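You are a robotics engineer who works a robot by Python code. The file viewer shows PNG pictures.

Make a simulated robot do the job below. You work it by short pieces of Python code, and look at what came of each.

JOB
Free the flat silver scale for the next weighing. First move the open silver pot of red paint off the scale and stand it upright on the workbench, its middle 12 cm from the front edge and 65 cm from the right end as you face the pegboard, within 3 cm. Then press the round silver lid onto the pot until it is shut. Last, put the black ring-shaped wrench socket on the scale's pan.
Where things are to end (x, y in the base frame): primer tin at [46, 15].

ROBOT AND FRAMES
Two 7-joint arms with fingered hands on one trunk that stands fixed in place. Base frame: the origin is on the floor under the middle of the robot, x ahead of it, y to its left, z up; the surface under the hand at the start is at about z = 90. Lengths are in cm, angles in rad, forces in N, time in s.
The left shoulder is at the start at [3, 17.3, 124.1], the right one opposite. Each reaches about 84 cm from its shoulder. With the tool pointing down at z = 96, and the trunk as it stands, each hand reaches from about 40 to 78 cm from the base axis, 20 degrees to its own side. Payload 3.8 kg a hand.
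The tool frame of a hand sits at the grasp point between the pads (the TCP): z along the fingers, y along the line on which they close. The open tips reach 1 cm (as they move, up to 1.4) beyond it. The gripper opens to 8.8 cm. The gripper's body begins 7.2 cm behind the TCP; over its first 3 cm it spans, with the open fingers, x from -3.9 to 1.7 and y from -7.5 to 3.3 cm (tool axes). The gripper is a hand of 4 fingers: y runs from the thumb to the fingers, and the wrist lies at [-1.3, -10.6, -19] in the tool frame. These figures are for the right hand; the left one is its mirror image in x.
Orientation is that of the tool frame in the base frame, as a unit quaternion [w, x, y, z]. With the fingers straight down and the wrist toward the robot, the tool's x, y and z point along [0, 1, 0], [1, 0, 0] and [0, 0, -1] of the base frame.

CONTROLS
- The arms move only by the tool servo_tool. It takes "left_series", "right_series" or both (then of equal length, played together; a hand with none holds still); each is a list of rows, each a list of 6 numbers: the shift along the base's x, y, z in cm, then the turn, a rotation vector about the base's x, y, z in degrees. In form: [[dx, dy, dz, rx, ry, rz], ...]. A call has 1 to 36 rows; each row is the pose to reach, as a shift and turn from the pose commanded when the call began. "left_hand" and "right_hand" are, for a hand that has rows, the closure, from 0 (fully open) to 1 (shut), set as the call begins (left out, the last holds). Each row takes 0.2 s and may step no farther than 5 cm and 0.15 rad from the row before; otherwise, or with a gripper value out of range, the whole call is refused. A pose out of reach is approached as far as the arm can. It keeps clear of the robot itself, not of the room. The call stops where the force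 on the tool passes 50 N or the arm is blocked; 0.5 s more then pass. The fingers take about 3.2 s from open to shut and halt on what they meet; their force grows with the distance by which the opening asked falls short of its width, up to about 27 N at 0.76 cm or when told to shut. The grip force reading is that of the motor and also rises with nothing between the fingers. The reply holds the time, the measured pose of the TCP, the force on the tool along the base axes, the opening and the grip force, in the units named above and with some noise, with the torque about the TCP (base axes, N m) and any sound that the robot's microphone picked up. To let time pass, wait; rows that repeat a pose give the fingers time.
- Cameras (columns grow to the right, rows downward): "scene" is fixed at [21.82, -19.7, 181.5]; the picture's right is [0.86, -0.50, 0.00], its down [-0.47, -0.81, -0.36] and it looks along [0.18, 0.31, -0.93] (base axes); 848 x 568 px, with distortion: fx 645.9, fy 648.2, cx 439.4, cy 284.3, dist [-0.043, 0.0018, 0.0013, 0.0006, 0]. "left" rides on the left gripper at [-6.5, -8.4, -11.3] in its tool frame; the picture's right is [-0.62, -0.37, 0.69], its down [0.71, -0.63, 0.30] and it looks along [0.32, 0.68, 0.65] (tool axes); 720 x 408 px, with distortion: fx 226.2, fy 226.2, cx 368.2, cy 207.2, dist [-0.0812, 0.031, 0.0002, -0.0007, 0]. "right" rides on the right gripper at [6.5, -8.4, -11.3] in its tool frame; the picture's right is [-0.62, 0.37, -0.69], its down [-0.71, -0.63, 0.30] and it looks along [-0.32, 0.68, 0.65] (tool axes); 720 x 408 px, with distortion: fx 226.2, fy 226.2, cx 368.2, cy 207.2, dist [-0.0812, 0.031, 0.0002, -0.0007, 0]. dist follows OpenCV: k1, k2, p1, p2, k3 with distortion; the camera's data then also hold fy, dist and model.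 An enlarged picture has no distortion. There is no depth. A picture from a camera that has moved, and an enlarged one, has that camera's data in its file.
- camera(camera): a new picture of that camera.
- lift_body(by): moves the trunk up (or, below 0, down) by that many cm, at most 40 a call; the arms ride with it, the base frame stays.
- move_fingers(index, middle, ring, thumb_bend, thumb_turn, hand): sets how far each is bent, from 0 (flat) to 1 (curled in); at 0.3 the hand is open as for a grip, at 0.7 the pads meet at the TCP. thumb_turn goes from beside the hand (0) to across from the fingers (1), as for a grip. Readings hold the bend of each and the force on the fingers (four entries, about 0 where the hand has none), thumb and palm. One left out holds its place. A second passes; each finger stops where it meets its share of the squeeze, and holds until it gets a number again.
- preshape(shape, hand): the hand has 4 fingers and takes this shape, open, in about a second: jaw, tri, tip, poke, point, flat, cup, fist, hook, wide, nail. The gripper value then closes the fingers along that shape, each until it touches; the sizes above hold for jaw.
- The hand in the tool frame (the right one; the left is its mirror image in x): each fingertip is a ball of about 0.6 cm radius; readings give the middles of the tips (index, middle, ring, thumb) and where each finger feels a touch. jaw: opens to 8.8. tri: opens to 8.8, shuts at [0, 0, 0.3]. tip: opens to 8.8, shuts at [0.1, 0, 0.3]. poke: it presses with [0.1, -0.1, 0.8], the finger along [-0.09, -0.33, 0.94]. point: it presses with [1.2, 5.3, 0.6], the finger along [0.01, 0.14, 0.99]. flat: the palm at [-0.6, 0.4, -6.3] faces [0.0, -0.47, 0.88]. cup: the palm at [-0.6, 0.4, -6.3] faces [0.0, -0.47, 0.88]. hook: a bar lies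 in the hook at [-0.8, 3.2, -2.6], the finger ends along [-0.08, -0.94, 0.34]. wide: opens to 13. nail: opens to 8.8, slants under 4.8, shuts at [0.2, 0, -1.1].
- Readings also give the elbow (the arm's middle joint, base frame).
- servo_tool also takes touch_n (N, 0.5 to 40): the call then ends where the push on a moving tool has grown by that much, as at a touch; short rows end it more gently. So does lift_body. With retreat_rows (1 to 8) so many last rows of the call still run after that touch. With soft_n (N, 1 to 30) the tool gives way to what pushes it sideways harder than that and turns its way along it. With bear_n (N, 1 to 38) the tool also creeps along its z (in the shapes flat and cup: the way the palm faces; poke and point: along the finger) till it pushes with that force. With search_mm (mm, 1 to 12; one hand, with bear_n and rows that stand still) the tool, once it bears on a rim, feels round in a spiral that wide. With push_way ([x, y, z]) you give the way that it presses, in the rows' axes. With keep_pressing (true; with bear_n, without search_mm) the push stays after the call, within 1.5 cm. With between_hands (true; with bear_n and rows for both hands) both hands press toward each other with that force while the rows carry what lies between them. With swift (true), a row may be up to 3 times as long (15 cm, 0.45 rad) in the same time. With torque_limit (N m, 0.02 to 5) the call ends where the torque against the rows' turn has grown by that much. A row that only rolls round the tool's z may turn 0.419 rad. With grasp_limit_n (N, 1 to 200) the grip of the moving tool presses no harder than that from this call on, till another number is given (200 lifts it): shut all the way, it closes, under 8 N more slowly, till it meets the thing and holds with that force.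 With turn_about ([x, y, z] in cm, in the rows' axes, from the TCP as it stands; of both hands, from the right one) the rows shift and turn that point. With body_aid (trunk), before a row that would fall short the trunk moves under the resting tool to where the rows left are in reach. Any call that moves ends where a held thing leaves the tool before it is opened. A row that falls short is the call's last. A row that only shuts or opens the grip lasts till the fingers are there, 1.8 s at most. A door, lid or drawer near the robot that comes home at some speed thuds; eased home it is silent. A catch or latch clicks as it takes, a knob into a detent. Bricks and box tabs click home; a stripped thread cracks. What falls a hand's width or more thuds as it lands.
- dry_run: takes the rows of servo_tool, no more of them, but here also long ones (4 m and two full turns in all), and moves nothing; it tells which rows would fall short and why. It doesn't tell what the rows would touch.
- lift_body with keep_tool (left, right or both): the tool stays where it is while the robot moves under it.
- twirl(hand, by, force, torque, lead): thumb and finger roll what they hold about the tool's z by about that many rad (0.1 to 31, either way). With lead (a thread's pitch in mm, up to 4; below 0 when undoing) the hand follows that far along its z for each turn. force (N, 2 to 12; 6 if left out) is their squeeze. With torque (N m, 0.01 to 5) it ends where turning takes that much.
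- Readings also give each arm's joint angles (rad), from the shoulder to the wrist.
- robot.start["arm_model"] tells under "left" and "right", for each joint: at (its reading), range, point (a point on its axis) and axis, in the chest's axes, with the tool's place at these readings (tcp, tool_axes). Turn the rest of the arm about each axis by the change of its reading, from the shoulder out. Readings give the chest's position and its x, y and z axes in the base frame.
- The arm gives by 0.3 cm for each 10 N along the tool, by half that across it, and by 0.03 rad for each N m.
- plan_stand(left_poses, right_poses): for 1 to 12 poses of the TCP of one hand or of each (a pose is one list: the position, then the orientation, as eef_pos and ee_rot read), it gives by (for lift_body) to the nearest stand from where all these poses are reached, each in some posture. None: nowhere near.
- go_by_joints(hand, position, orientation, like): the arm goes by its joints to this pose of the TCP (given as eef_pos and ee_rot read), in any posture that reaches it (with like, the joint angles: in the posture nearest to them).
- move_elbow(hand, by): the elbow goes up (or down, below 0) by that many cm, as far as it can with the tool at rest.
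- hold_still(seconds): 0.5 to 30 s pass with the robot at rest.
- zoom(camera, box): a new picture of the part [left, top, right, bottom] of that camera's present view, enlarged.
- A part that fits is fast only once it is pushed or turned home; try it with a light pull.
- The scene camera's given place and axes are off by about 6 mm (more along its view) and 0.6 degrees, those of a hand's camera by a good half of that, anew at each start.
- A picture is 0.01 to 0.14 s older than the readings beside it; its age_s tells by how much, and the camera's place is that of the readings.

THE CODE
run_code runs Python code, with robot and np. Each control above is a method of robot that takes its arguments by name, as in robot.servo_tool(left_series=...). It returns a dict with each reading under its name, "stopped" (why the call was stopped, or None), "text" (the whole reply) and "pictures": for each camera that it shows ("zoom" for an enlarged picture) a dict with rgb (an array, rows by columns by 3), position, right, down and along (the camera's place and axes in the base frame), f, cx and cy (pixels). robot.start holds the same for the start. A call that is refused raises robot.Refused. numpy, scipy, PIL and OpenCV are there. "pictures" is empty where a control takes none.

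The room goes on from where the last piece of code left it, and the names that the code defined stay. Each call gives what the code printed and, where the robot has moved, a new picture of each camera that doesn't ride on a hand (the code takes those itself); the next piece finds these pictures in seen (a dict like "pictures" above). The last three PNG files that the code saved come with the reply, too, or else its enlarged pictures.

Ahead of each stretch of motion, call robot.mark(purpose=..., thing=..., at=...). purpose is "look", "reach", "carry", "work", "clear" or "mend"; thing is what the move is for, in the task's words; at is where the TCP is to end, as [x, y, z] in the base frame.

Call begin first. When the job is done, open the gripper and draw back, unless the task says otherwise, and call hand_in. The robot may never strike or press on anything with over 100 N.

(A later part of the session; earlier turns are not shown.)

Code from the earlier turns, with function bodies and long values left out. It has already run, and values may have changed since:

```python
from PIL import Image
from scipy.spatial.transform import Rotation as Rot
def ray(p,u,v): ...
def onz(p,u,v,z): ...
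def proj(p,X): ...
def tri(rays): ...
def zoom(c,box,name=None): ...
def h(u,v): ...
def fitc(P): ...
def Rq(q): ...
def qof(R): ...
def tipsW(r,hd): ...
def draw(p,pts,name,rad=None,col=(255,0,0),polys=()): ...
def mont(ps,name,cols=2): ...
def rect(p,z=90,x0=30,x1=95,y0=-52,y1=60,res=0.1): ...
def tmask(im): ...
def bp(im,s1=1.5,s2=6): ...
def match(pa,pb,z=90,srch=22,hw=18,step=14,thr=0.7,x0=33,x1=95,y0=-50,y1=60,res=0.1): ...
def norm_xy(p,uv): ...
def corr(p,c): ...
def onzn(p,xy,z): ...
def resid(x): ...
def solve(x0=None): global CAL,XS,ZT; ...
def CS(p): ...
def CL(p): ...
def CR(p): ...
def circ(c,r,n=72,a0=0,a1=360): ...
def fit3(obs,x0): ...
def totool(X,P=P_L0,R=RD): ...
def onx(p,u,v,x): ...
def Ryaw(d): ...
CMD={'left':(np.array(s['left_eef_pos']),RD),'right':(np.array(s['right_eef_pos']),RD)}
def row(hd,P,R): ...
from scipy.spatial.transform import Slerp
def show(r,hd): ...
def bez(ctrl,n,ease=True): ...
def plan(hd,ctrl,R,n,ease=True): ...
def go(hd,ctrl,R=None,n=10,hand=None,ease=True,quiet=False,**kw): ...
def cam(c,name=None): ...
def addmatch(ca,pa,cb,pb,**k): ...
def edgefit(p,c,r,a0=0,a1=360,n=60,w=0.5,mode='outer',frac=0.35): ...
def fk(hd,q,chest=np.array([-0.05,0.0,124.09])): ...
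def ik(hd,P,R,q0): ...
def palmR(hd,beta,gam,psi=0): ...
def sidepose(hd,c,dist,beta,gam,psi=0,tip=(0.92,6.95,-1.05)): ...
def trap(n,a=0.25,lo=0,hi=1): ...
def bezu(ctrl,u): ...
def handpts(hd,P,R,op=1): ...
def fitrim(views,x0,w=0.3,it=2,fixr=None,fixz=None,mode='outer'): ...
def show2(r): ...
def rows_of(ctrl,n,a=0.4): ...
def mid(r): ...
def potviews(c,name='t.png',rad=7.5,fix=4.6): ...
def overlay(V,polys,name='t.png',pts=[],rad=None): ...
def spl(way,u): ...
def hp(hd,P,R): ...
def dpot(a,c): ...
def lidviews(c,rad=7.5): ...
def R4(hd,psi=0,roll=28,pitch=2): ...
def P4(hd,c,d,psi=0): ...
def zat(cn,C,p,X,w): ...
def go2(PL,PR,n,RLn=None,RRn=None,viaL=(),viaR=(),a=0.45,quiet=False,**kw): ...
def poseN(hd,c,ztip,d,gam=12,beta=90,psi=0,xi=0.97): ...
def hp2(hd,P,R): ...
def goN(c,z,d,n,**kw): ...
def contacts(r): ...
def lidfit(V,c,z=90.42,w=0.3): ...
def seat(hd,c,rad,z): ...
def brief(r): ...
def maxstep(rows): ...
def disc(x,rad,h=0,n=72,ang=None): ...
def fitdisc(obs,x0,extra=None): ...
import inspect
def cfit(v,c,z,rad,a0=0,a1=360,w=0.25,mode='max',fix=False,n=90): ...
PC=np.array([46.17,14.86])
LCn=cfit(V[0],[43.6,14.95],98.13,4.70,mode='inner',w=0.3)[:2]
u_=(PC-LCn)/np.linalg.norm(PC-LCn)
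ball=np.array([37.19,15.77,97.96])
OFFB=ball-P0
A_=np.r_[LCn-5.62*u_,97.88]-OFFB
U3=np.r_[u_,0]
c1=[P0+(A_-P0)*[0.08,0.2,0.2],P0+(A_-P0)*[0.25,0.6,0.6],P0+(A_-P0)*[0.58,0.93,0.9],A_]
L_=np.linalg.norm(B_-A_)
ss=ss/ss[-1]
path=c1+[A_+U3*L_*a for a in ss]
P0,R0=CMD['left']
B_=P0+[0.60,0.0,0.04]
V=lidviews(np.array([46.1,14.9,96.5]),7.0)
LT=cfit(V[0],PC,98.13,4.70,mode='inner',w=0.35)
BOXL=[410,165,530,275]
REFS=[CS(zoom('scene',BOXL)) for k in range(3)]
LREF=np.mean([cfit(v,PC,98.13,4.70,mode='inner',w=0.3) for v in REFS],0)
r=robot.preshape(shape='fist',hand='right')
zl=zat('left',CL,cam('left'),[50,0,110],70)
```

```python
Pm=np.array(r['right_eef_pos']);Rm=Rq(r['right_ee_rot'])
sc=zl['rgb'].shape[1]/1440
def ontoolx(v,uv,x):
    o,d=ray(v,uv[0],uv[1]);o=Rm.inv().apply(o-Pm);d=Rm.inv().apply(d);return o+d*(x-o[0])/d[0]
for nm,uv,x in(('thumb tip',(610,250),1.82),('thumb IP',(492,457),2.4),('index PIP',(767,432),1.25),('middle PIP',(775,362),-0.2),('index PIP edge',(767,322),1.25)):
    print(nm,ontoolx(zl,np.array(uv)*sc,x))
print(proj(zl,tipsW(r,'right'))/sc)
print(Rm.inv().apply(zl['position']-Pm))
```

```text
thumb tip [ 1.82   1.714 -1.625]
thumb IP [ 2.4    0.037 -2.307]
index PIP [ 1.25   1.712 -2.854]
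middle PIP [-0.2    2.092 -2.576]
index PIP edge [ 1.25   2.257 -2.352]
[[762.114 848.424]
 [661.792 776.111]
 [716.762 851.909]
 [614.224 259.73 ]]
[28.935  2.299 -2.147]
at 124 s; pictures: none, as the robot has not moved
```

```python
RF=Ryaw(25)*Rot.from_euler('y',17,degrees=True)
KN=np.array([-0.5,1.95,-1.72]);LC3=np.array([46.16,14.88,98.13])
PF=LC3-RF.apply(KN)
for nm,c,rad in(('thumb',[1.82,1.69,-1.68],0.65),('idx',[0.6,1.7,-2.85],.72),('mid',[-0.85,2.1,-2.58],.72),('ring',[-2.2,1.9,-3.1],.72),('IP',[1.8,0,-2.3],.75)):
    print(nm,PF+RF.apply(c)-[0,0,rad]-LC3)
print('PF',PF,'cam',PF+RF.apply([6.5,-8.4,-11.3]),'wrist',PF+RF.apply([-1.3,-10.6,-19]))
PL0,RL0=CMD['left'];PLe=np.array([34.5,26.,103.5])
print('left cam',PLe+RL0.apply([-6.5,-8.4,-11.3]),'wrist',PLe+RL0.apply([1.3,-10.6,-19]))
d=robot.dry_run(right_series=[row('right',PF+[0,0,4],RF),row('right',PF-[0,0,1.5],RF)],left_series=[row('left',PL0+[-4,2,0],RL0),row('left',PLe,RL0)]);print(d['text'])
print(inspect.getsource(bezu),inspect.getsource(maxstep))
```

```text
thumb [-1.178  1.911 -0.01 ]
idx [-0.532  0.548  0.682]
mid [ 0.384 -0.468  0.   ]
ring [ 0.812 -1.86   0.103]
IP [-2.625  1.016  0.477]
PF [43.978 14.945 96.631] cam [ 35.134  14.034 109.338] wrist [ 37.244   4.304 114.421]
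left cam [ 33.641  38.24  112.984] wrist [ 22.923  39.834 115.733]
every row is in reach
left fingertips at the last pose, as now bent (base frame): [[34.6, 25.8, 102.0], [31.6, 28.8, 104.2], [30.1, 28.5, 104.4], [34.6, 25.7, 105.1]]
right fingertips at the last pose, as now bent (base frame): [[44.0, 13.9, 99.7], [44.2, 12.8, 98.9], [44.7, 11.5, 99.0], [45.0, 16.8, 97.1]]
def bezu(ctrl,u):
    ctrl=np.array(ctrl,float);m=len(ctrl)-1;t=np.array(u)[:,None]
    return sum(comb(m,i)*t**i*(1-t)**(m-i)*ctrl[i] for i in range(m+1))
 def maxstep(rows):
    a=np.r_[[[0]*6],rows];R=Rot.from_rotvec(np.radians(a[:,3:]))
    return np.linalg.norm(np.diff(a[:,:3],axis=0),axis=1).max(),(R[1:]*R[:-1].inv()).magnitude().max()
at 124 s; pictures: scene
```

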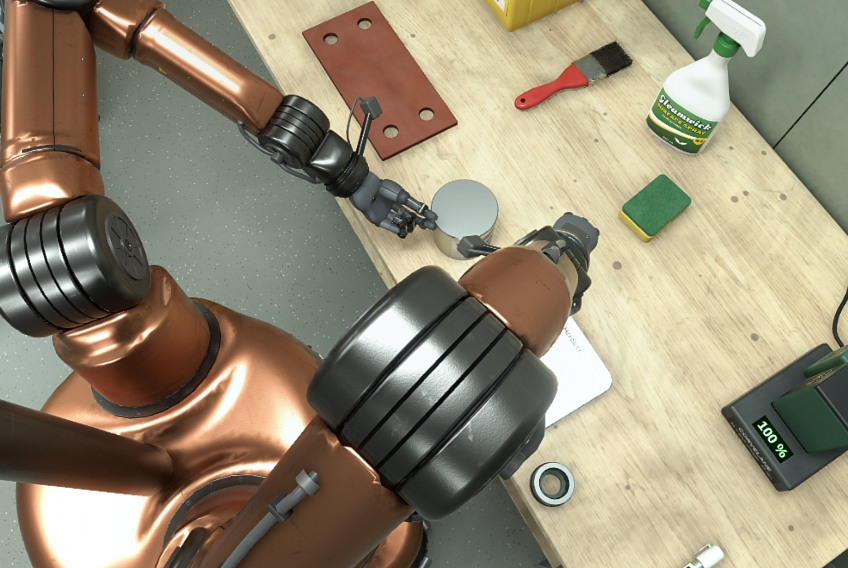

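```python
n=15
uL=trap(n,0.45,0,0.7);uR=trap(n,0.45,0.15,1)
PR0,RR0=CMD['right'];PRa=PF+[0,0,1.2]
Ls=[row('left',p,RL0) for p in bezu([PL0,PL0+[-4,2,0.3],PLe],uL)]
Rs=[row('right',p,q) for p,q in zip(bezu([PR0,PF+[0,0,8],PRa],uR),Slerp([0,1],Rot.concatenate([RR0,RF]))(np.clip(uR*1.1,0,1)))]
print(maxstep(Ls),maxstep(Rs))
robot.mark(purpose='reach',thing='round silver lid',at=[float(a) for a in PRa])
r=robot.servo_tool(left_series=Ls,right_series=Rs,left_hand=0.0)
CMD['left']=(PLe,RL0);CMD['right']=(PRa,RF)
show2(r)
v=CS(zoom('scene',BOXL))
V=[v,zat('left',CL,cam('left'),LC3,90),zat('right',CR,cam('right'),LC3,130)]
overlay(V,[],pts=[LC3])
```

```text
(np.float64(2.0965550276568115), np.float64(0.0)) (np.float64(2.616272090871884), np.float64(0.03803832079455991))
t 127.5 stopped None
left
  eef_pos=[34.53, 25.85, 103.63]
  ee_rot=[0.208, -0.216, 0.704, -0.643]
  ft_force=[-0.1, 0.0, -0.2]
  mean force=None
  width=7.76
  bend=[0.31, 0.93, 0.95, 0.35, 0.98]
  finger forces=[0.0, 0.1, 0.0, 0.1, 0.1, 0.0]
  tips [[34.46, 26.07, 98.74], [31.64, 28.75, 104.26], [30.11, 28.5, 104.48], [34.73, 25.44, 108.56]]
right
  eef_pos=[43.99, 15.07, 97.77]
  ee_rot=[-0.124, 0.535, 0.832, 0.08]
  ft_force=[0.4, -0.5, 0.3]
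  mean force=None
  width=8.05
  bend=[1.0, 1.0, 1.0, 0.86, 0.85]
  finger forces=[0.0, 0.0, 0.0, 0.1, 0.0, 0.1]
  tips [[43.97, 14.03, 102.64], [44.3, 12.79, 102.15], [44.73, 11.49, 102.28], [44.94, 16.67, 99.81]]
at 128 s; pictures: scene, t.png
```

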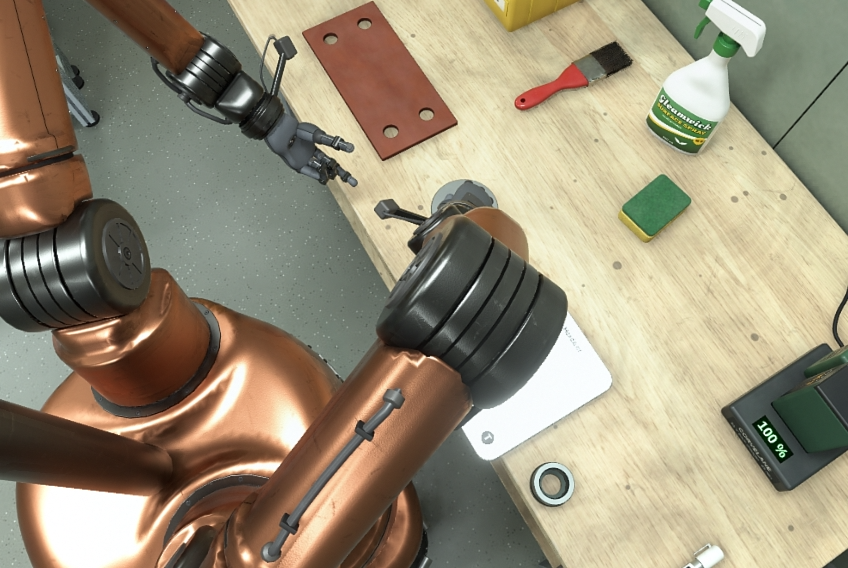

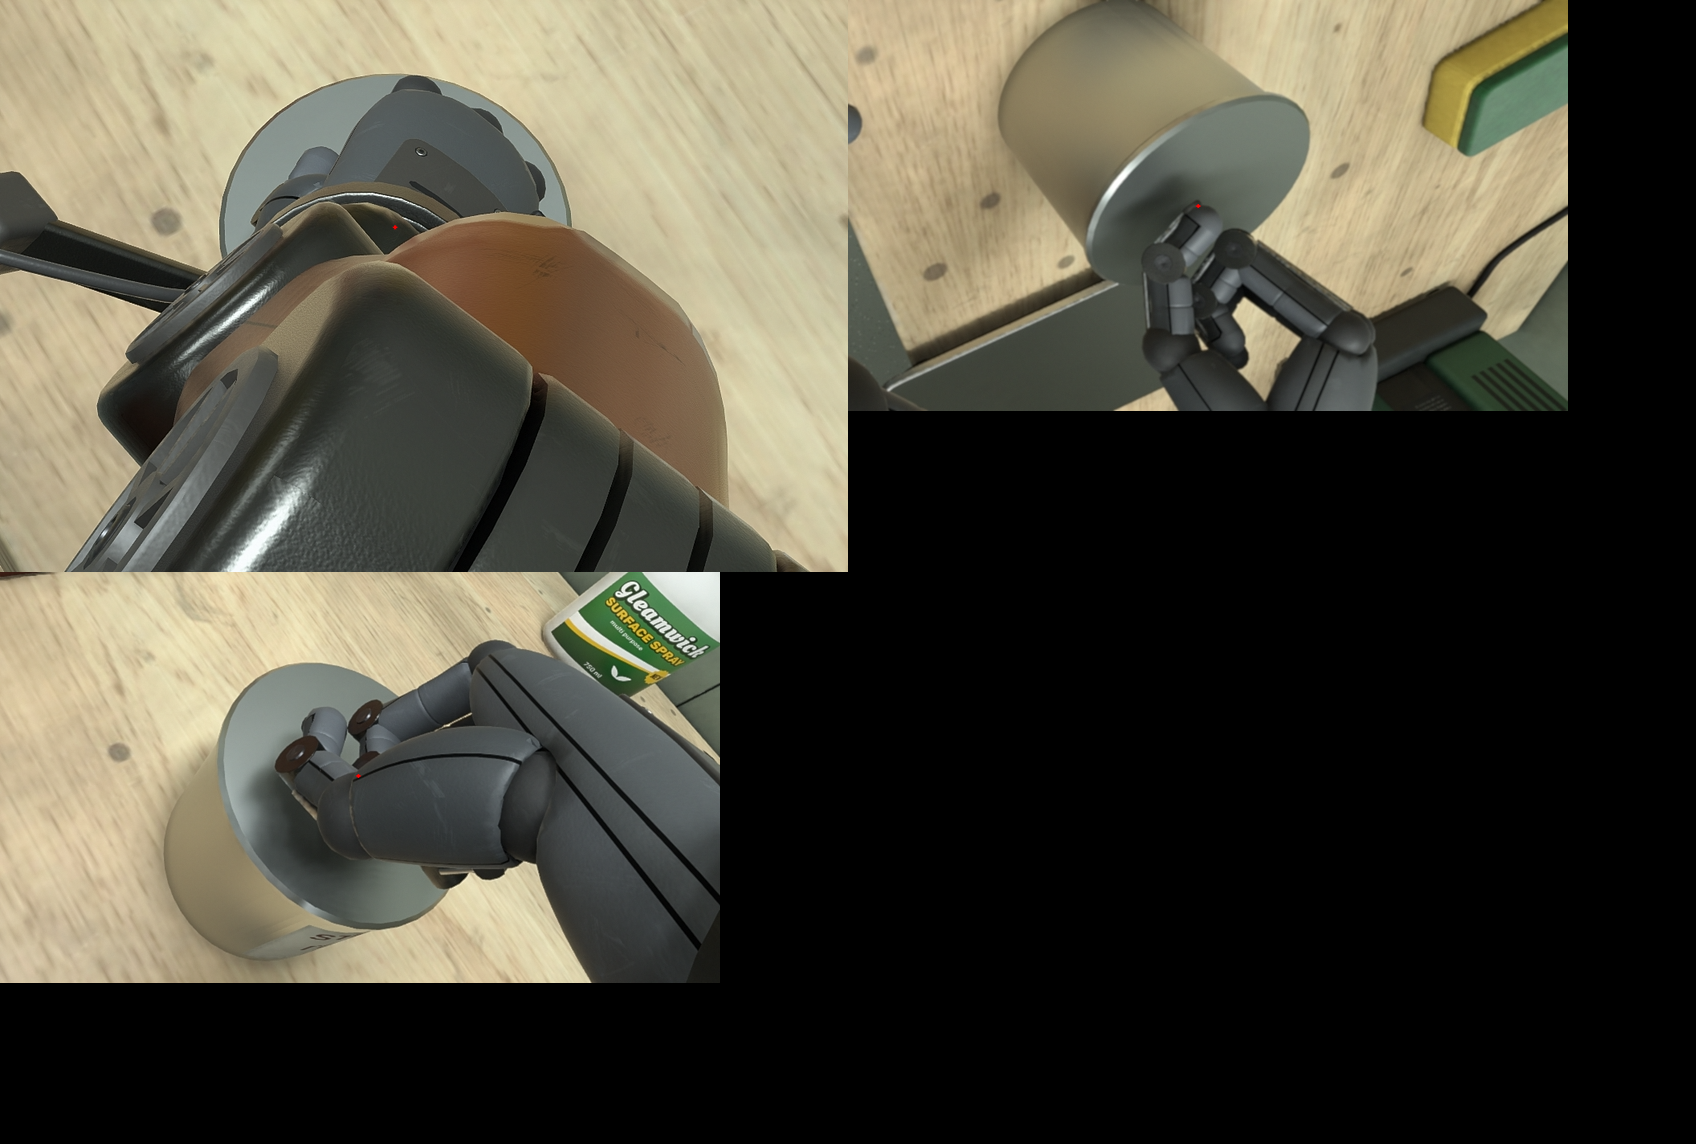

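```python
uvl=proj(CL(cam('left')),LC3-[0,0,3])[0];BOXLL=[int(uvl[0]-75),int(uvl[1]-50),int(uvl[0]+75),int(uvl[1]+50)]
REFL=CL(zoom('left',BOXLL))
robot.mark(purpose='work',thing='round silver lid',at=[float(a) for a in PF-[0,0,0.5]])
r=go('right',[PF-[0,0,0.3]],n=5,ease=False,touch_n=3)
print(r.get('right_touch'))
r=robot.servo_tool(right_series=[[0]*6]*14,bear_n=32,push_way=[0,0,-1])
CMD['right']=(np.array(r['right_eef_pos']),RF)
print(r['text'])
v=CS(zoom('scene',BOXL));vl=CL(zoom('left',BOXLL))
overlay([v,REFL,zat('right',CR,cam('right'),LC3,130),vl],[])
```

```text
t 132.2 stopped stopped in row 5 (right hand): the force on the tool changed by as much as was asked; the commanded pose now lies on the row's line, as far along as the tool got
  eef_pos [44.07, 14.9, 96.74]
  ee_rot [-0.125, 0.534, 0.833, 0.079]
  ft_force [-0.1, -0.4, 0.9]
  moment [0.02, 0.01, 0.02]
  width 8.05
  grasp_force 0.0
  bend [1.0, 1.0, 1.0, 0.86, 0.85]
  finger forces [0.1, 0.0, 0.0, 0.0, 0.1, 0.0]
  fingertips [[0.52, -0.45, -4.93], [-0.83, -0.66, -4.83], [-2.09, -0.81, -5.35], [1.57, 1.52, -1.62]]
  elbow [30.12, -9.8, 139.93]
 * right joints allow a turn about the tool's z of [0.873, -2.967]
 * heard snap
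 * stopped in row 5 (right hand) the force on the tool changed by as much as was asked; the commanded pose now lies on the row's line, as far along as the tool got
None
time_s: 135.6
left_eef_pos: [34.18, 25.87, 103.66]
left_ee_rot: [0.21, -0.216, 0.704, -0.643]
left_ft_force: [0.3, 0.0, 0.0]
left_mean force: [-0.08, 0.06, -0.1]
left_moment: [-0.03, 0.01, 0.0]
left_width: 7.76
left_grasp_force: 0.1
left_shape: tip
left_bend: [0.31, 0.93, 0.95, 0.35, 0.98]
left_finger forces: [0.0, 0.1, 0.1, 0.0, 0.0, 0.0]
left_fingertips: [[0.0, 4.89, 0.2], [0.7, -0.29, -4.07], [2.09, -0.48, -4.76], [0.0, -4.95, 0.03]]
left_joint angles: [1.19, 0.525, 0.353, 2.32, 0.96, 0.506, 0.309]
left_elbow: [11.34, 42.64, 143.23]
right_eef_pos: [44.11, 14.84, 96.48]
right_ee_rot: [-0.12, 0.53, 0.834, 0.096]
right_ft_force: [-9.6, -5.1, 32.8]
right_mean force: [-6.52, -4.31, 28.15]
right_moment: [0.49, -0.48, 0.02]
right_width: 8.05
right_grasp_force: 0.0
right_shape: fist
right_bend: [1.0, 1.0, 1.0, 0.86, 0.85]
right_finger forces: [0.1, 0.2, 1.3, 0.0, 29.5, 0.1]
right_fingertips: [[0.52, -0.45, -4.93], [-0.83, -0.66, -4.83], [-2.09, -0.81, -5.35], [1.63, 1.73, -1.9]]
right_touch: [-, -, [-2.64, 1.4, -2.45], [1.42, 1.41, -1.18]]
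right_joint angles: [-0.391, 1.1, 0.068, 1.908, 0.162, -0.401, -0.187]
right_elbow: [30.91, -10.31, 139.37]
right joints allow a turn about the tool's z of: [0.698, -2.793]
trunk travel left (down, up): [-25.1, 33.9]
chest position: [-0.31, -0.14, 124.47]
chest axes: [[1.0, 0.0, 0.0027], [0.0, 1.0, 0.0012], [-0.0027, -0.0012, 1.0]]
at 136 s; pictures: scene, t.png
```

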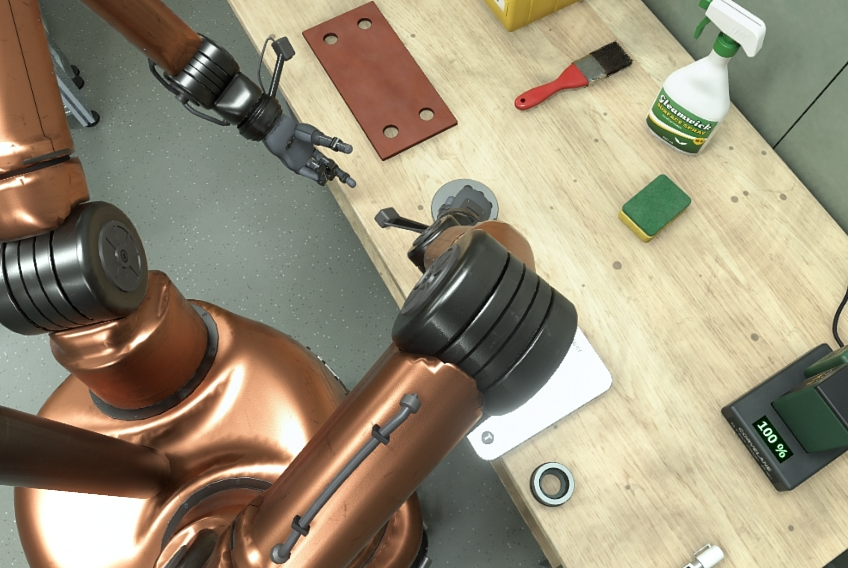

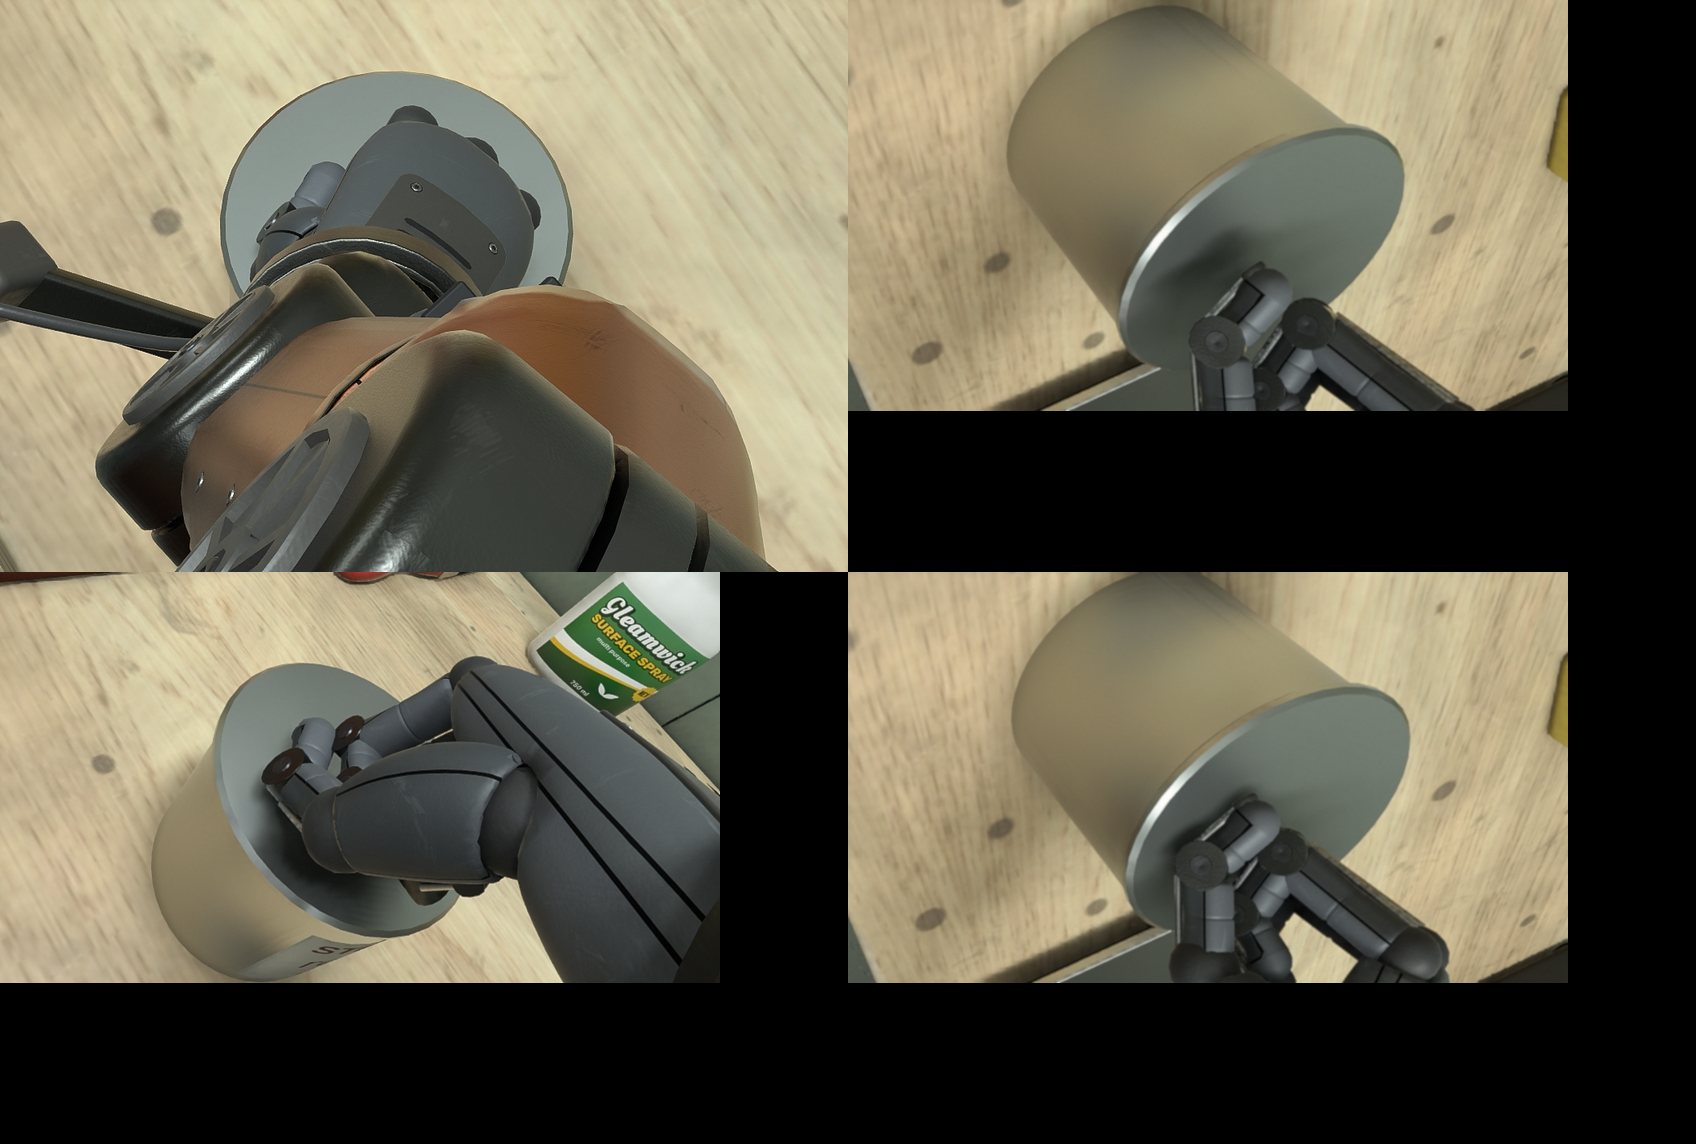

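```python
RH=Ryaw(25);PU=np.r_[np.array([46.2,14.92])+RH.apply([0.15,0,0])[:2],101.0]
robot.mark(purpose='reach',thing='round silver lid',at=[float(PU[0]),float(PU[1]),97.8])
P0=CMD['right'][0]
r=go('right',[P0+[0,0,3.5],PU],R=RH,n=7,quiet=True);print(r['stopped'],r.get('heard'))
r=robot.preshape(shape='wide',hand='right');show(r,'right');print(tipsW(r,'right'),PU)
v=CS(zoom('scene',BOXL));vl=CL(zoom('left',BOXLL))
overlay([v,REFL,zat('right',CR,cam('right'),LC3,130),vl],[])
```

```text
None None
t 139.2 stopped None
  eef_pos [46.09, 15.15, 99.36]
  ee_rot [-0.004, 0.54, 0.842, 0.001]
  ft_force [0.2, 0.6, -0.7]
  moment [0.0, 0.03, -0.02]
  width 10.74
  grasp_force 0.1
  bend [0.15, 0.2, 0.17, 0.0, 0.84]
  finger forces [0.0, 0.0, 0.0, 0.1, 0.1, 0.0]
  fingertips [[0.41, 6.76, -1.09], [-0.89, 6.48, -0.81], [-2.26, 6.58, -1.17], [0.17, -6.85, -0.98]]
  elbow [22.69, 0.06, 142.99]
[[ 52.069  18.336 100.435]
 [ 52.355  17.039 100.146]
 [ 53.019  15.834 100.495]
 [ 39.799  12.441 100.359]] [ 46.137  15.056 101.   ]
at 140 s; pictures: scene, t.png
```

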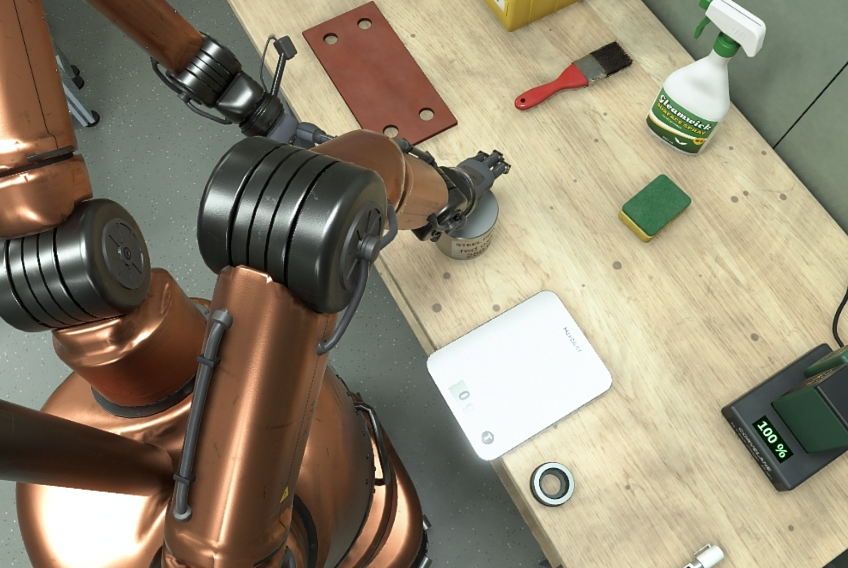

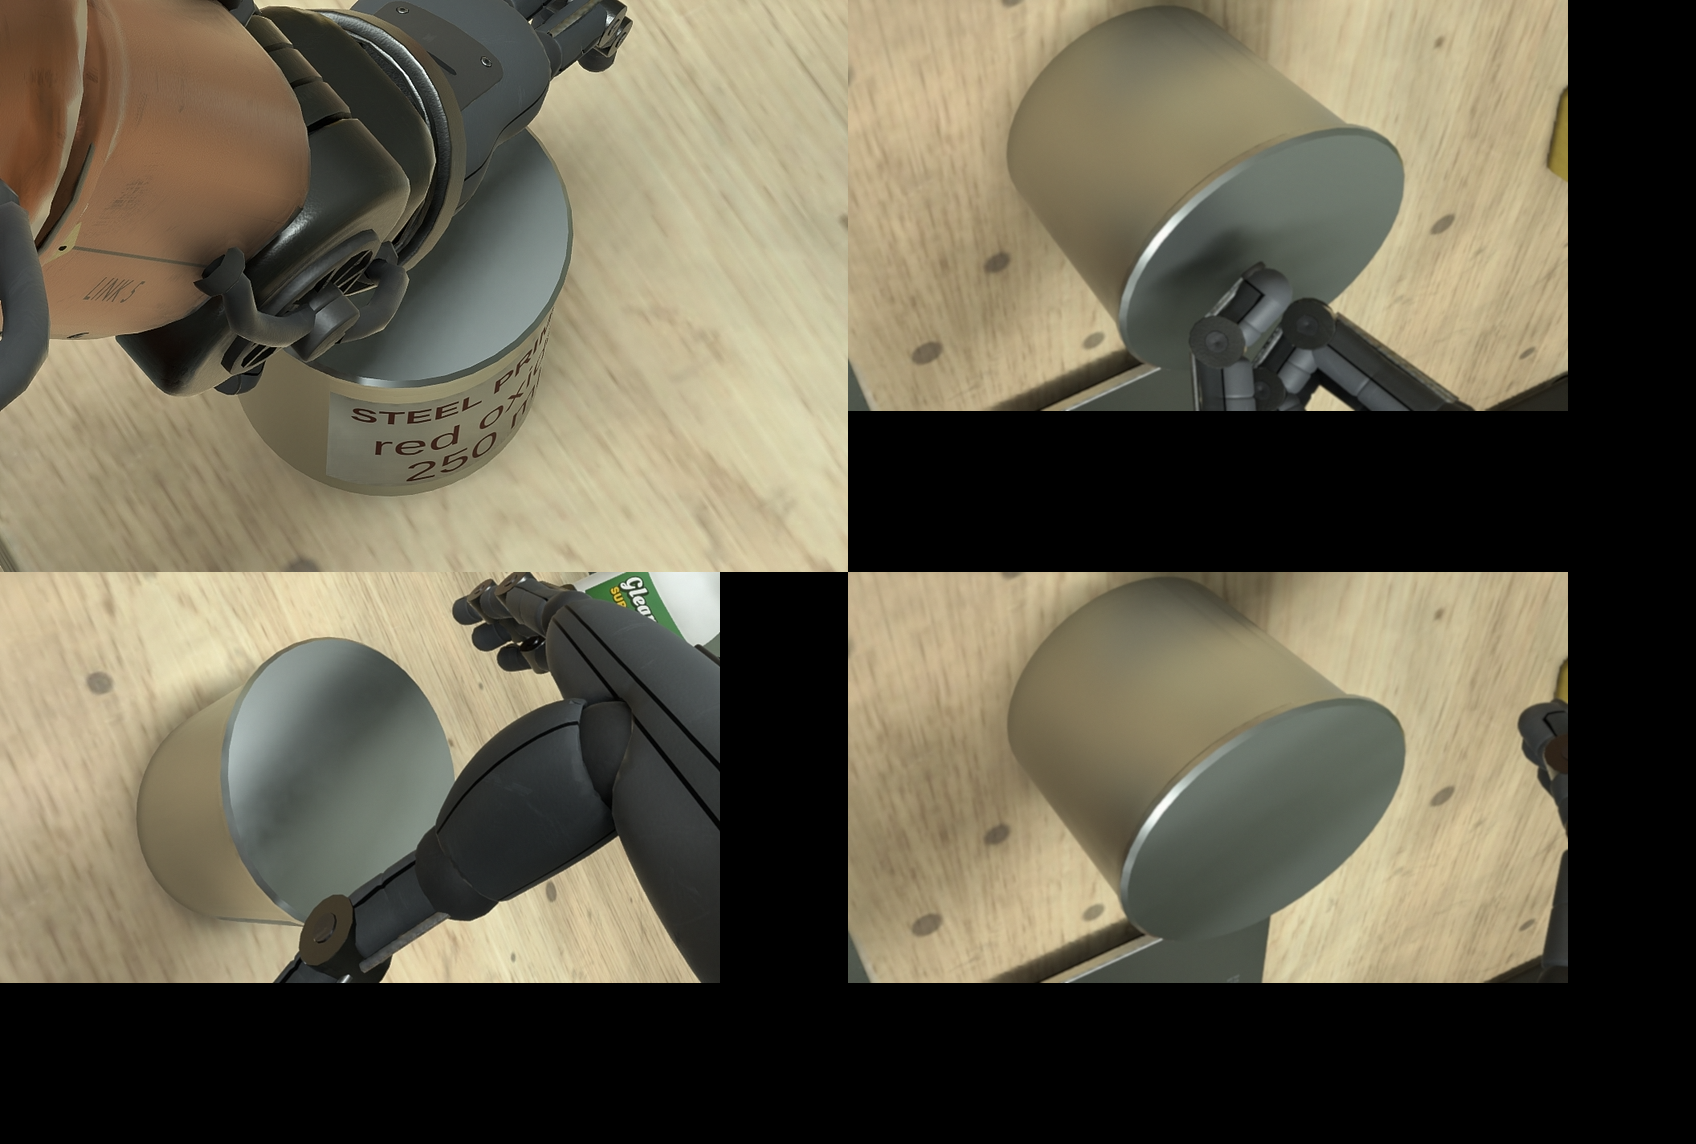

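```python
CMD['right']=(np.array([46.1,15.1,99.42]),RH)
print('scene',cfit(v,PC,98.13,4.70,-150,5,mode='inner',w=0.25,fix=True),[cfit(q,PC,98.13,4.70,-150,5,mode='inner',w=0.25,fix=True) for q in REFS[:1]])
print('left',cfit(vl,PC,98.13,4.70,mode='inner',w=0.3),cfit(REFL,PC,98.13,4.70,mode='inner',w=0.3))
ps=CS(cam('scene'))
ZSK=zat('scene',CS,cam('scene'),[37.5,-22.85,92],50);Image.fromarray(ZSK['rgb']).save('a.png')
ZSC=zat('scene',CS,cam('scene'),[41,-11,92],165);Image.fromarray(ZSC['rgb']).save('b.png')
cam('right','r.png');
```

```text
scene [46.24  14.929  4.7    0.004] [array([46.155, 14.897,  4.7  ,  0.005])]
left [46.283 15.014  4.693  0.011] [46.286 15.082  4.69   0.013]
at 143 s; pictures: a.png, b.png, r.png
```

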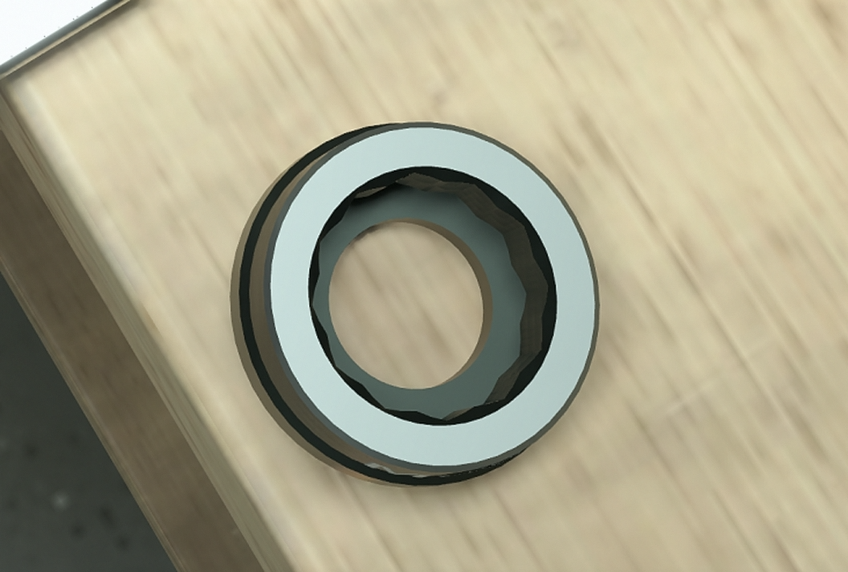

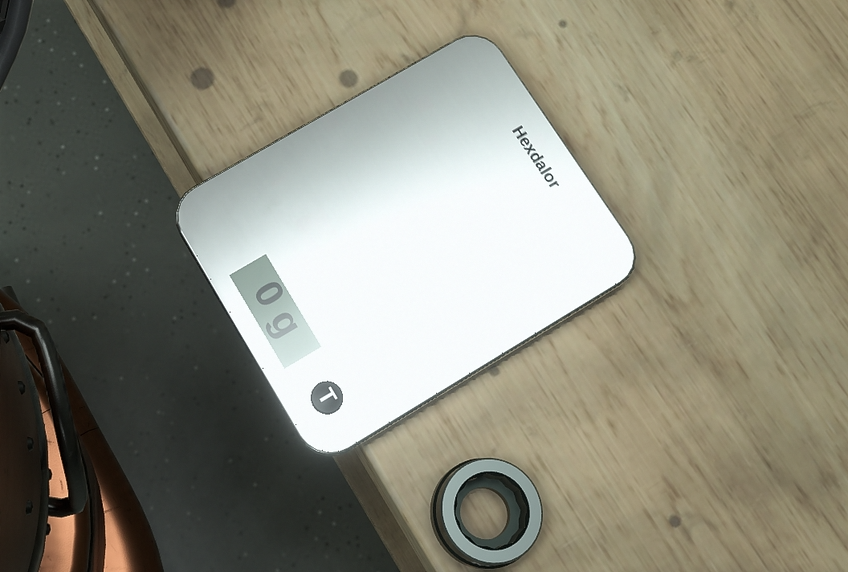

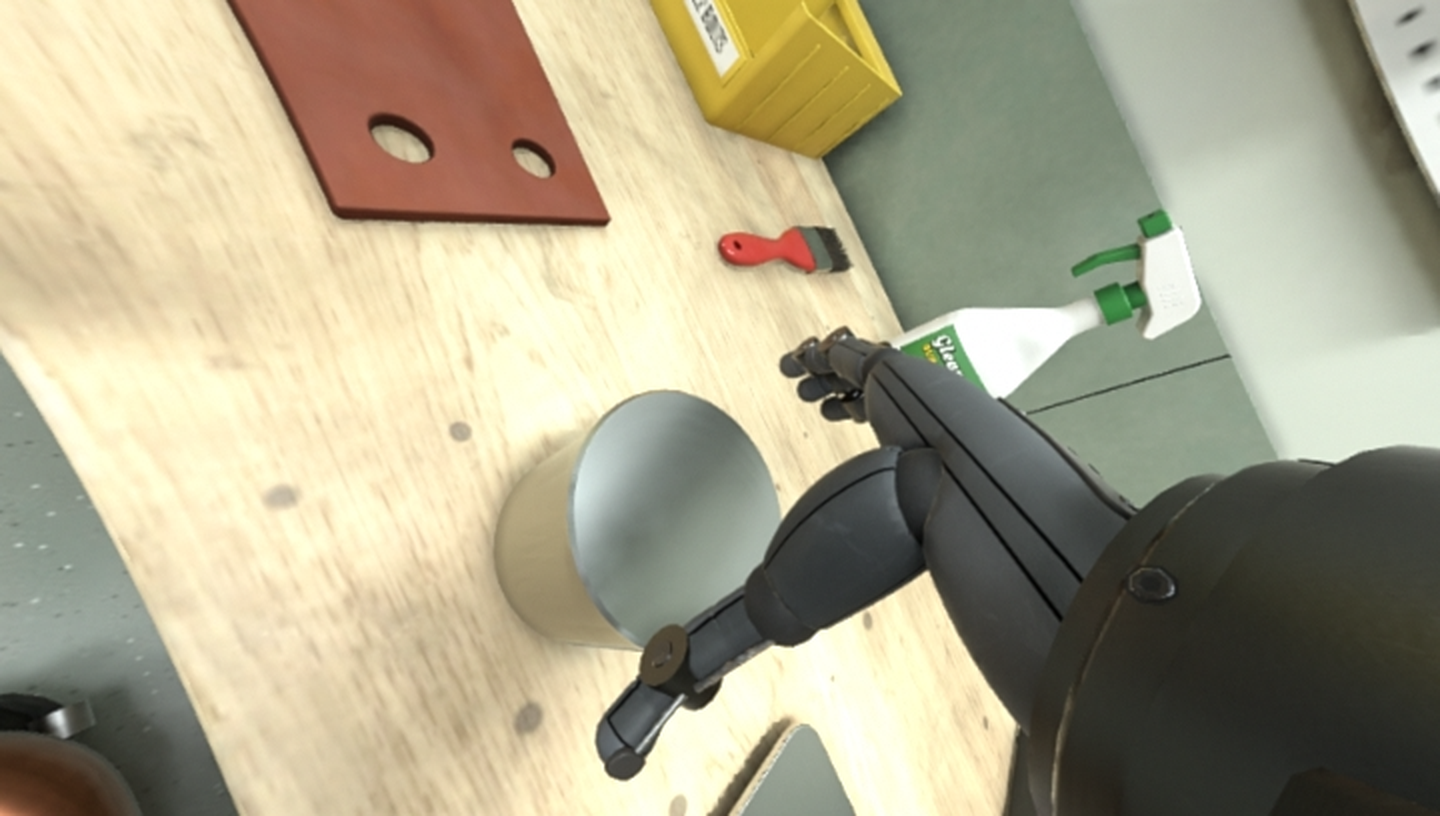

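```python
PG=np.r_[np.array([46.22,14.93])+RH.apply([0.1,0,0])[:2],97.68]
robot.mark(purpose='reach',thing='round silver lid',at=[float(a) for a in PG])
rows,_,_=plan('right',[PG],RH,4)
r=robot.servo_tool(right_series=rows+[rows[-1]]*6,right_hand=0.4,grasp_limit_n=5)
CMD['right']=(PG,RH)
show(r,'right');print(tipsW(r,'right'))
vl=CL(zoom('left',BOXLL))
overlay([zat('right',CR,cam('right'),LC3+[-1,-1,0],150),zat('left',CL,cam('left'),LC3,90)],[])
```

```text
t 145.3 stopped None
  eef_pos [46.17, 15.05, 97.78]
  ee_rot [-0.006, 0.541, 0.841, 0.001]
  ft_force [1.5, 0.4, 3.2]
  moment [-0.03, 0.15, -0.01]
  width 10.57
  grasp_force 4.7
  bend [0.31, 0.34, 0.36, 0.08, 0.97]
  finger forces [4.6, 4.3, 0.4, 0.0, 7.3, 0.0]
  fingertips [[0.48, 4.81, 0.31], [-1.03, 4.55, 0.32], [-2.26, 4.38, 0.0], [0.02, -5.75, -0.31]]
  elbow [23.74, 0.3, 142.1]
 * left_mean force [-0.15, -0.16, 0.05]
 * right_mean force [1.13, 0.78, 3.22]
 * right_touch [[0.39, 4.18, -0.36], [-0.86, 4.24, 0.14], [-2.01, 4.05, 0.07], [0.0, -5.29, -0.26]]
 * right joints allow a turn about the tool's z of [0.524, -2.443]
[[50.345 17.484 97.452]
 [50.735 16.002 97.427]
 [51.093 14.81  97.734]
 [40.932 12.682 98.118]]
at 146 s; pictures: scene, t.png
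```

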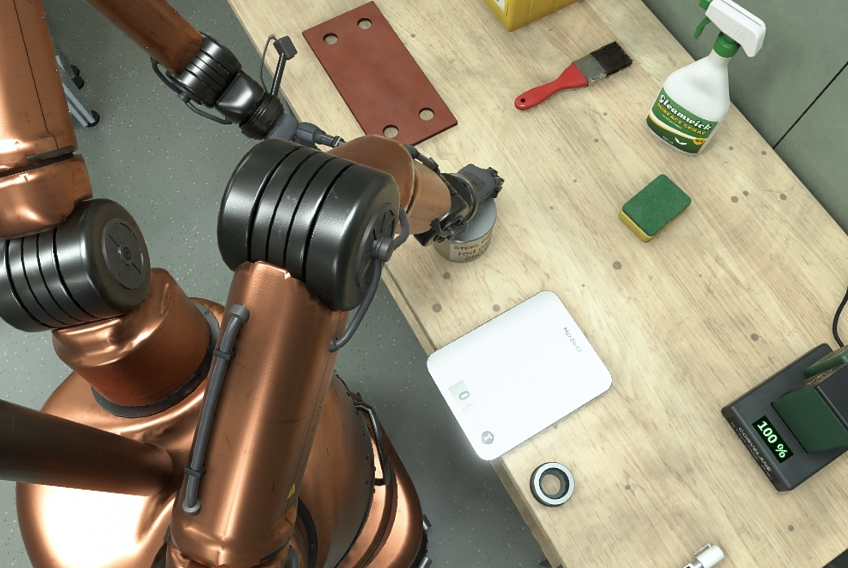

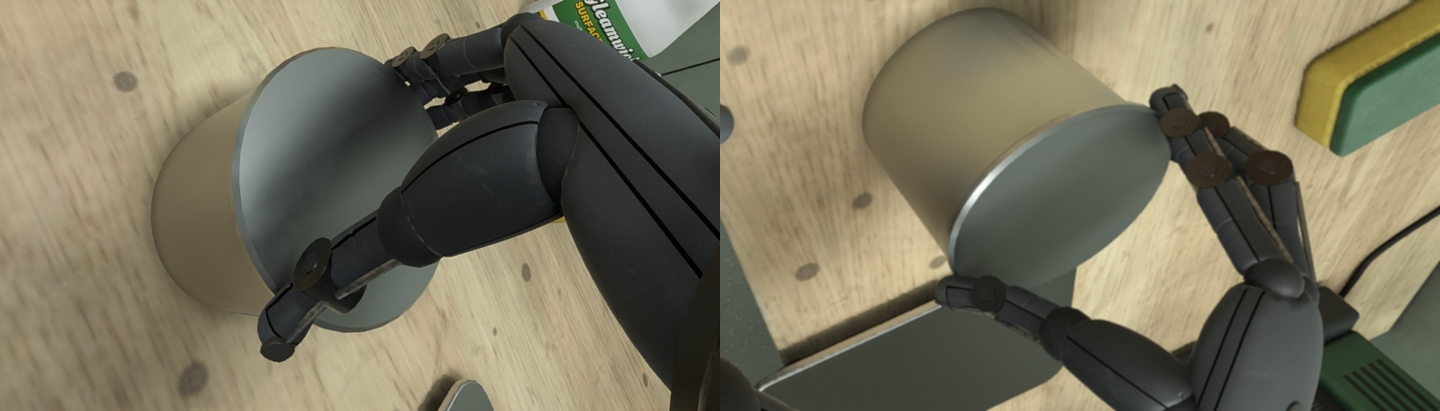

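```python
v2=CS(zoom('scene',BOXL))
print('scene',cfit(v2,[45.75,14.65],98.13,4.70,-140,-10,mode='inner',w=0.3,fix=True))
print('left',cfit(vl,[45.8,14.7],98.13,4.70,mode='inner',w=0.3))
overlay([v,v2,REFL,vl],[circ([46.22,14.89,90.0],4.6),circ([46.24,14.93,98.13],4.7)])
```

```text
scene [45.756 14.67   4.7    0.004]
left [45.812 14.758  4.693  0.011]
at 148 s; pictures: t.png
```

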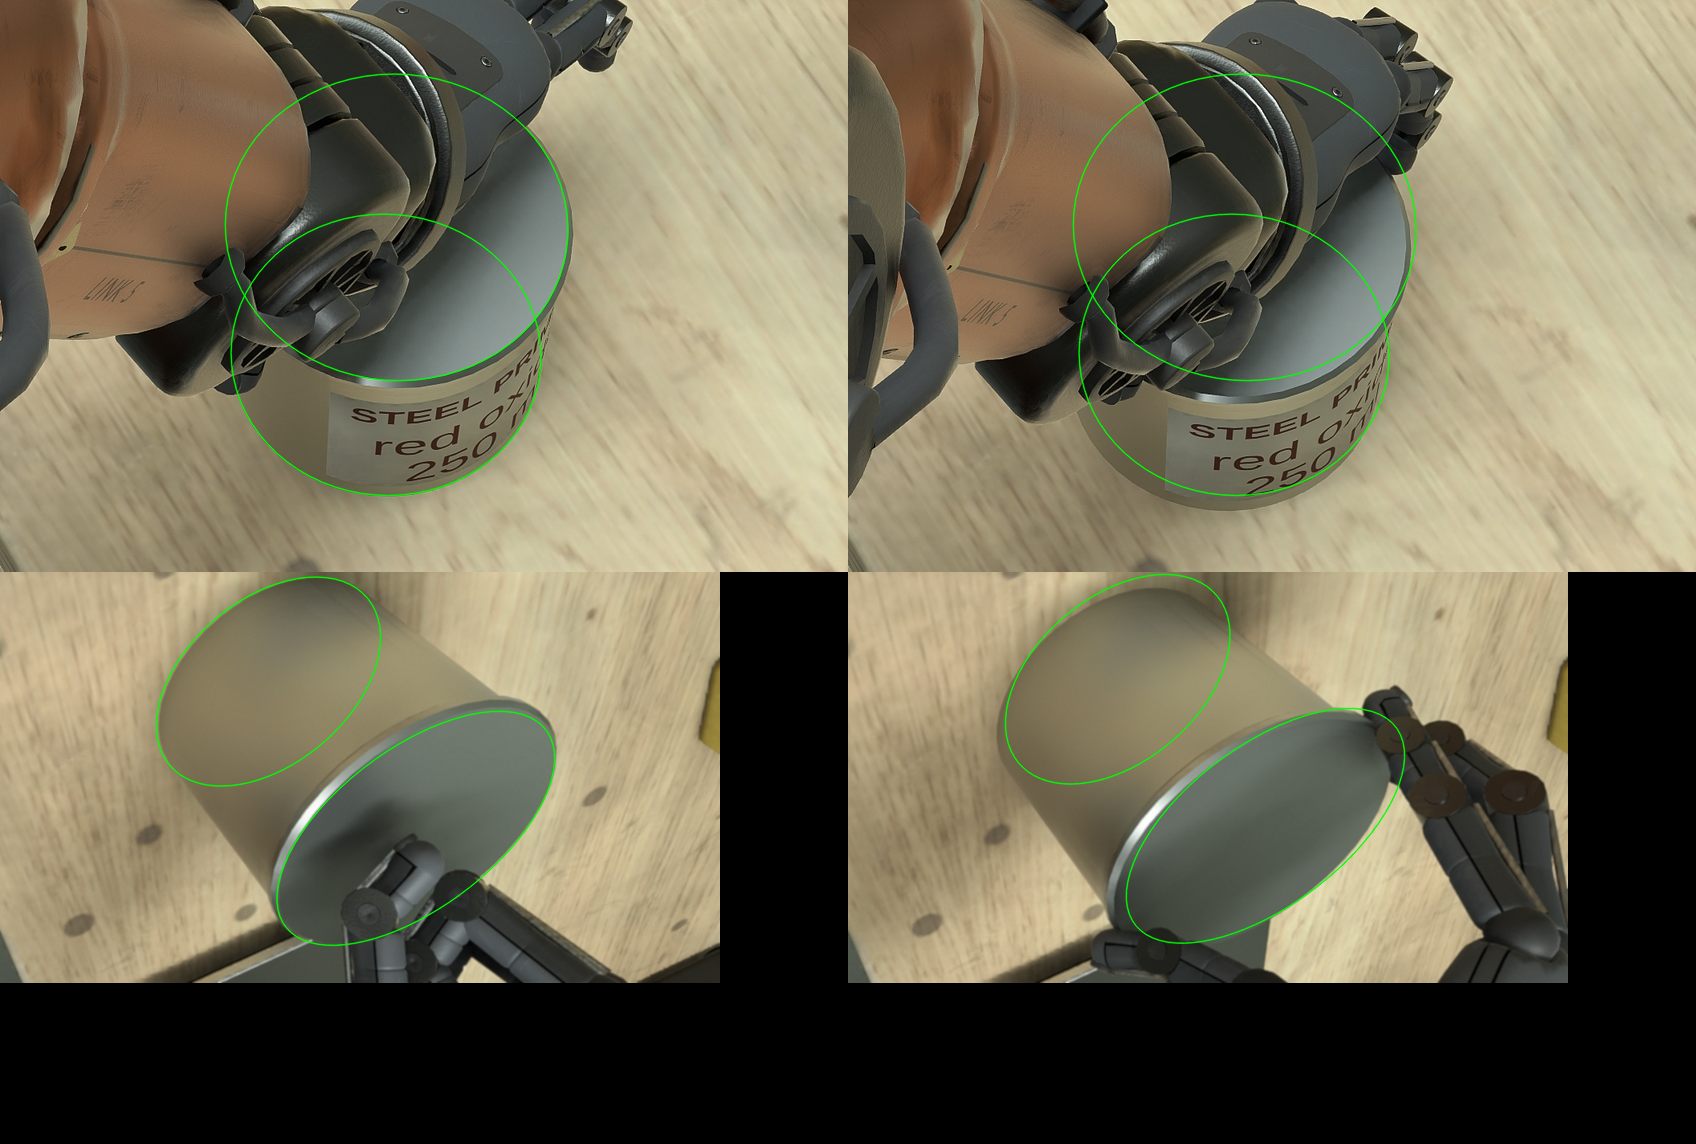

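```python
for z in (92.5,92.7,92.9): print(z,cfit(ZSK,[37.5,-22.85],z,2.7,w=0.25),cfit(ZSK,[37.5,-22.85],z,2.05,w=0.25))
print('bottom',cfit(ZSK,[37.5,-22.85],90.08,2.8,90,250,w=0.25,mode='outer',fix=True))
SK=np.r_[cfit(ZSK,[37.5,-22.85],92.7,2.05,w=0.25)[:2],92.7]
overlay([ZSK],[circ(SK,2.7),circ([*SK[:2],90.05],2.8)])
RS=Ryaw(25)
PSK=np.r_[SK[:2]+RS.apply([0.3,0,0])[:2],91.55]
P0=CMD['right'][0];PA=PSK+[0,0,4.5]
uu=trap(18,0.4)
path=[P0,P0]+list(bezu([P0,P0+[0,0,8],P0+[0,-2,8],PA+[0,3,9],PA],uu))
rowsA=[row('right',p,RS) for p in path];print(maxstep(rowsA));print(np.array(path))
print(robot.dry_run(right_series=rowsA+[row('right',PSK,RS),row('right',PSK+[0,0,4],RS),row('right',[43.4,-7.7,93.4],RS)])['text'])
for uv in((190,190),(470,35),(635,262),(330,452),(178,215),(495,50),(620,285),(305,440)): print(onz(ZSC,*uv,91.9))
```

```text
92.5 [ 37.433 -23.018   2.622   0.002] [ 37.433 -23.019   2.011   0.001]
92.7 [ 37.397 -23.011   2.616   0.001] [ 37.397 -23.012   2.006   0.001]
92.9 [ 37.361 -23.004   2.611   0.002] [ 37.36  -23.005   2.002   0.001]
bottom [ 37.264 -22.981   2.8     0.008]
(np.float64(5.125487585343598), np.float64(0.0))
[[ 46.178  15.021  97.68 ]
 [ 46.178  15.021  97.68 ]
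 [ 46.178  15.02   97.954]
 [ 46.176  15.002  98.712]
 [ 46.164  14.909  99.812]
 [ 46.109  14.6   101.064]
 [ 45.956  13.858 102.273]
 [ 45.637  12.435 103.284]
 [ 45.101  10.166 103.997]
 [ 44.343   7.053 104.373]
 [ 43.385   3.183 104.42 ]
 [ 42.264  -1.3   104.14 ]
 [ 41.047  -6.171 103.526]
 [ 39.835 -11.059 102.571]
 [ 38.78  -15.411 101.321]
 [ 38.    -18.776  99.889]
 [ 37.533 -20.978  98.444]
 [ 37.327 -22.15   97.196]
 [ 37.274 -22.627  96.347]
 [ 37.27  -22.74   96.05 ]]
every row is in reach
right fingertips at the last pose, as now bent (base frame): [[47.6, -5.1, 93.1], [48.1, -6.5, 93.0], [48.4, -7.9, 93.3], [38.3, -9.9, 93.4]]
[32.361  0.288 91.9  ]
[51.478  0.138 91.9  ]
[ 52.001 -15.932  91.9  ]
[ 31.649 -16.133  91.9  ]
[31.039 -0.637 91.9  ]
[52.238 -1.395 91.9  ]
[ 50.51  -16.575  91.9  ]
[ 30.808 -14.915  91.9  ]
at 150 s; pictures: scene, t.png
```

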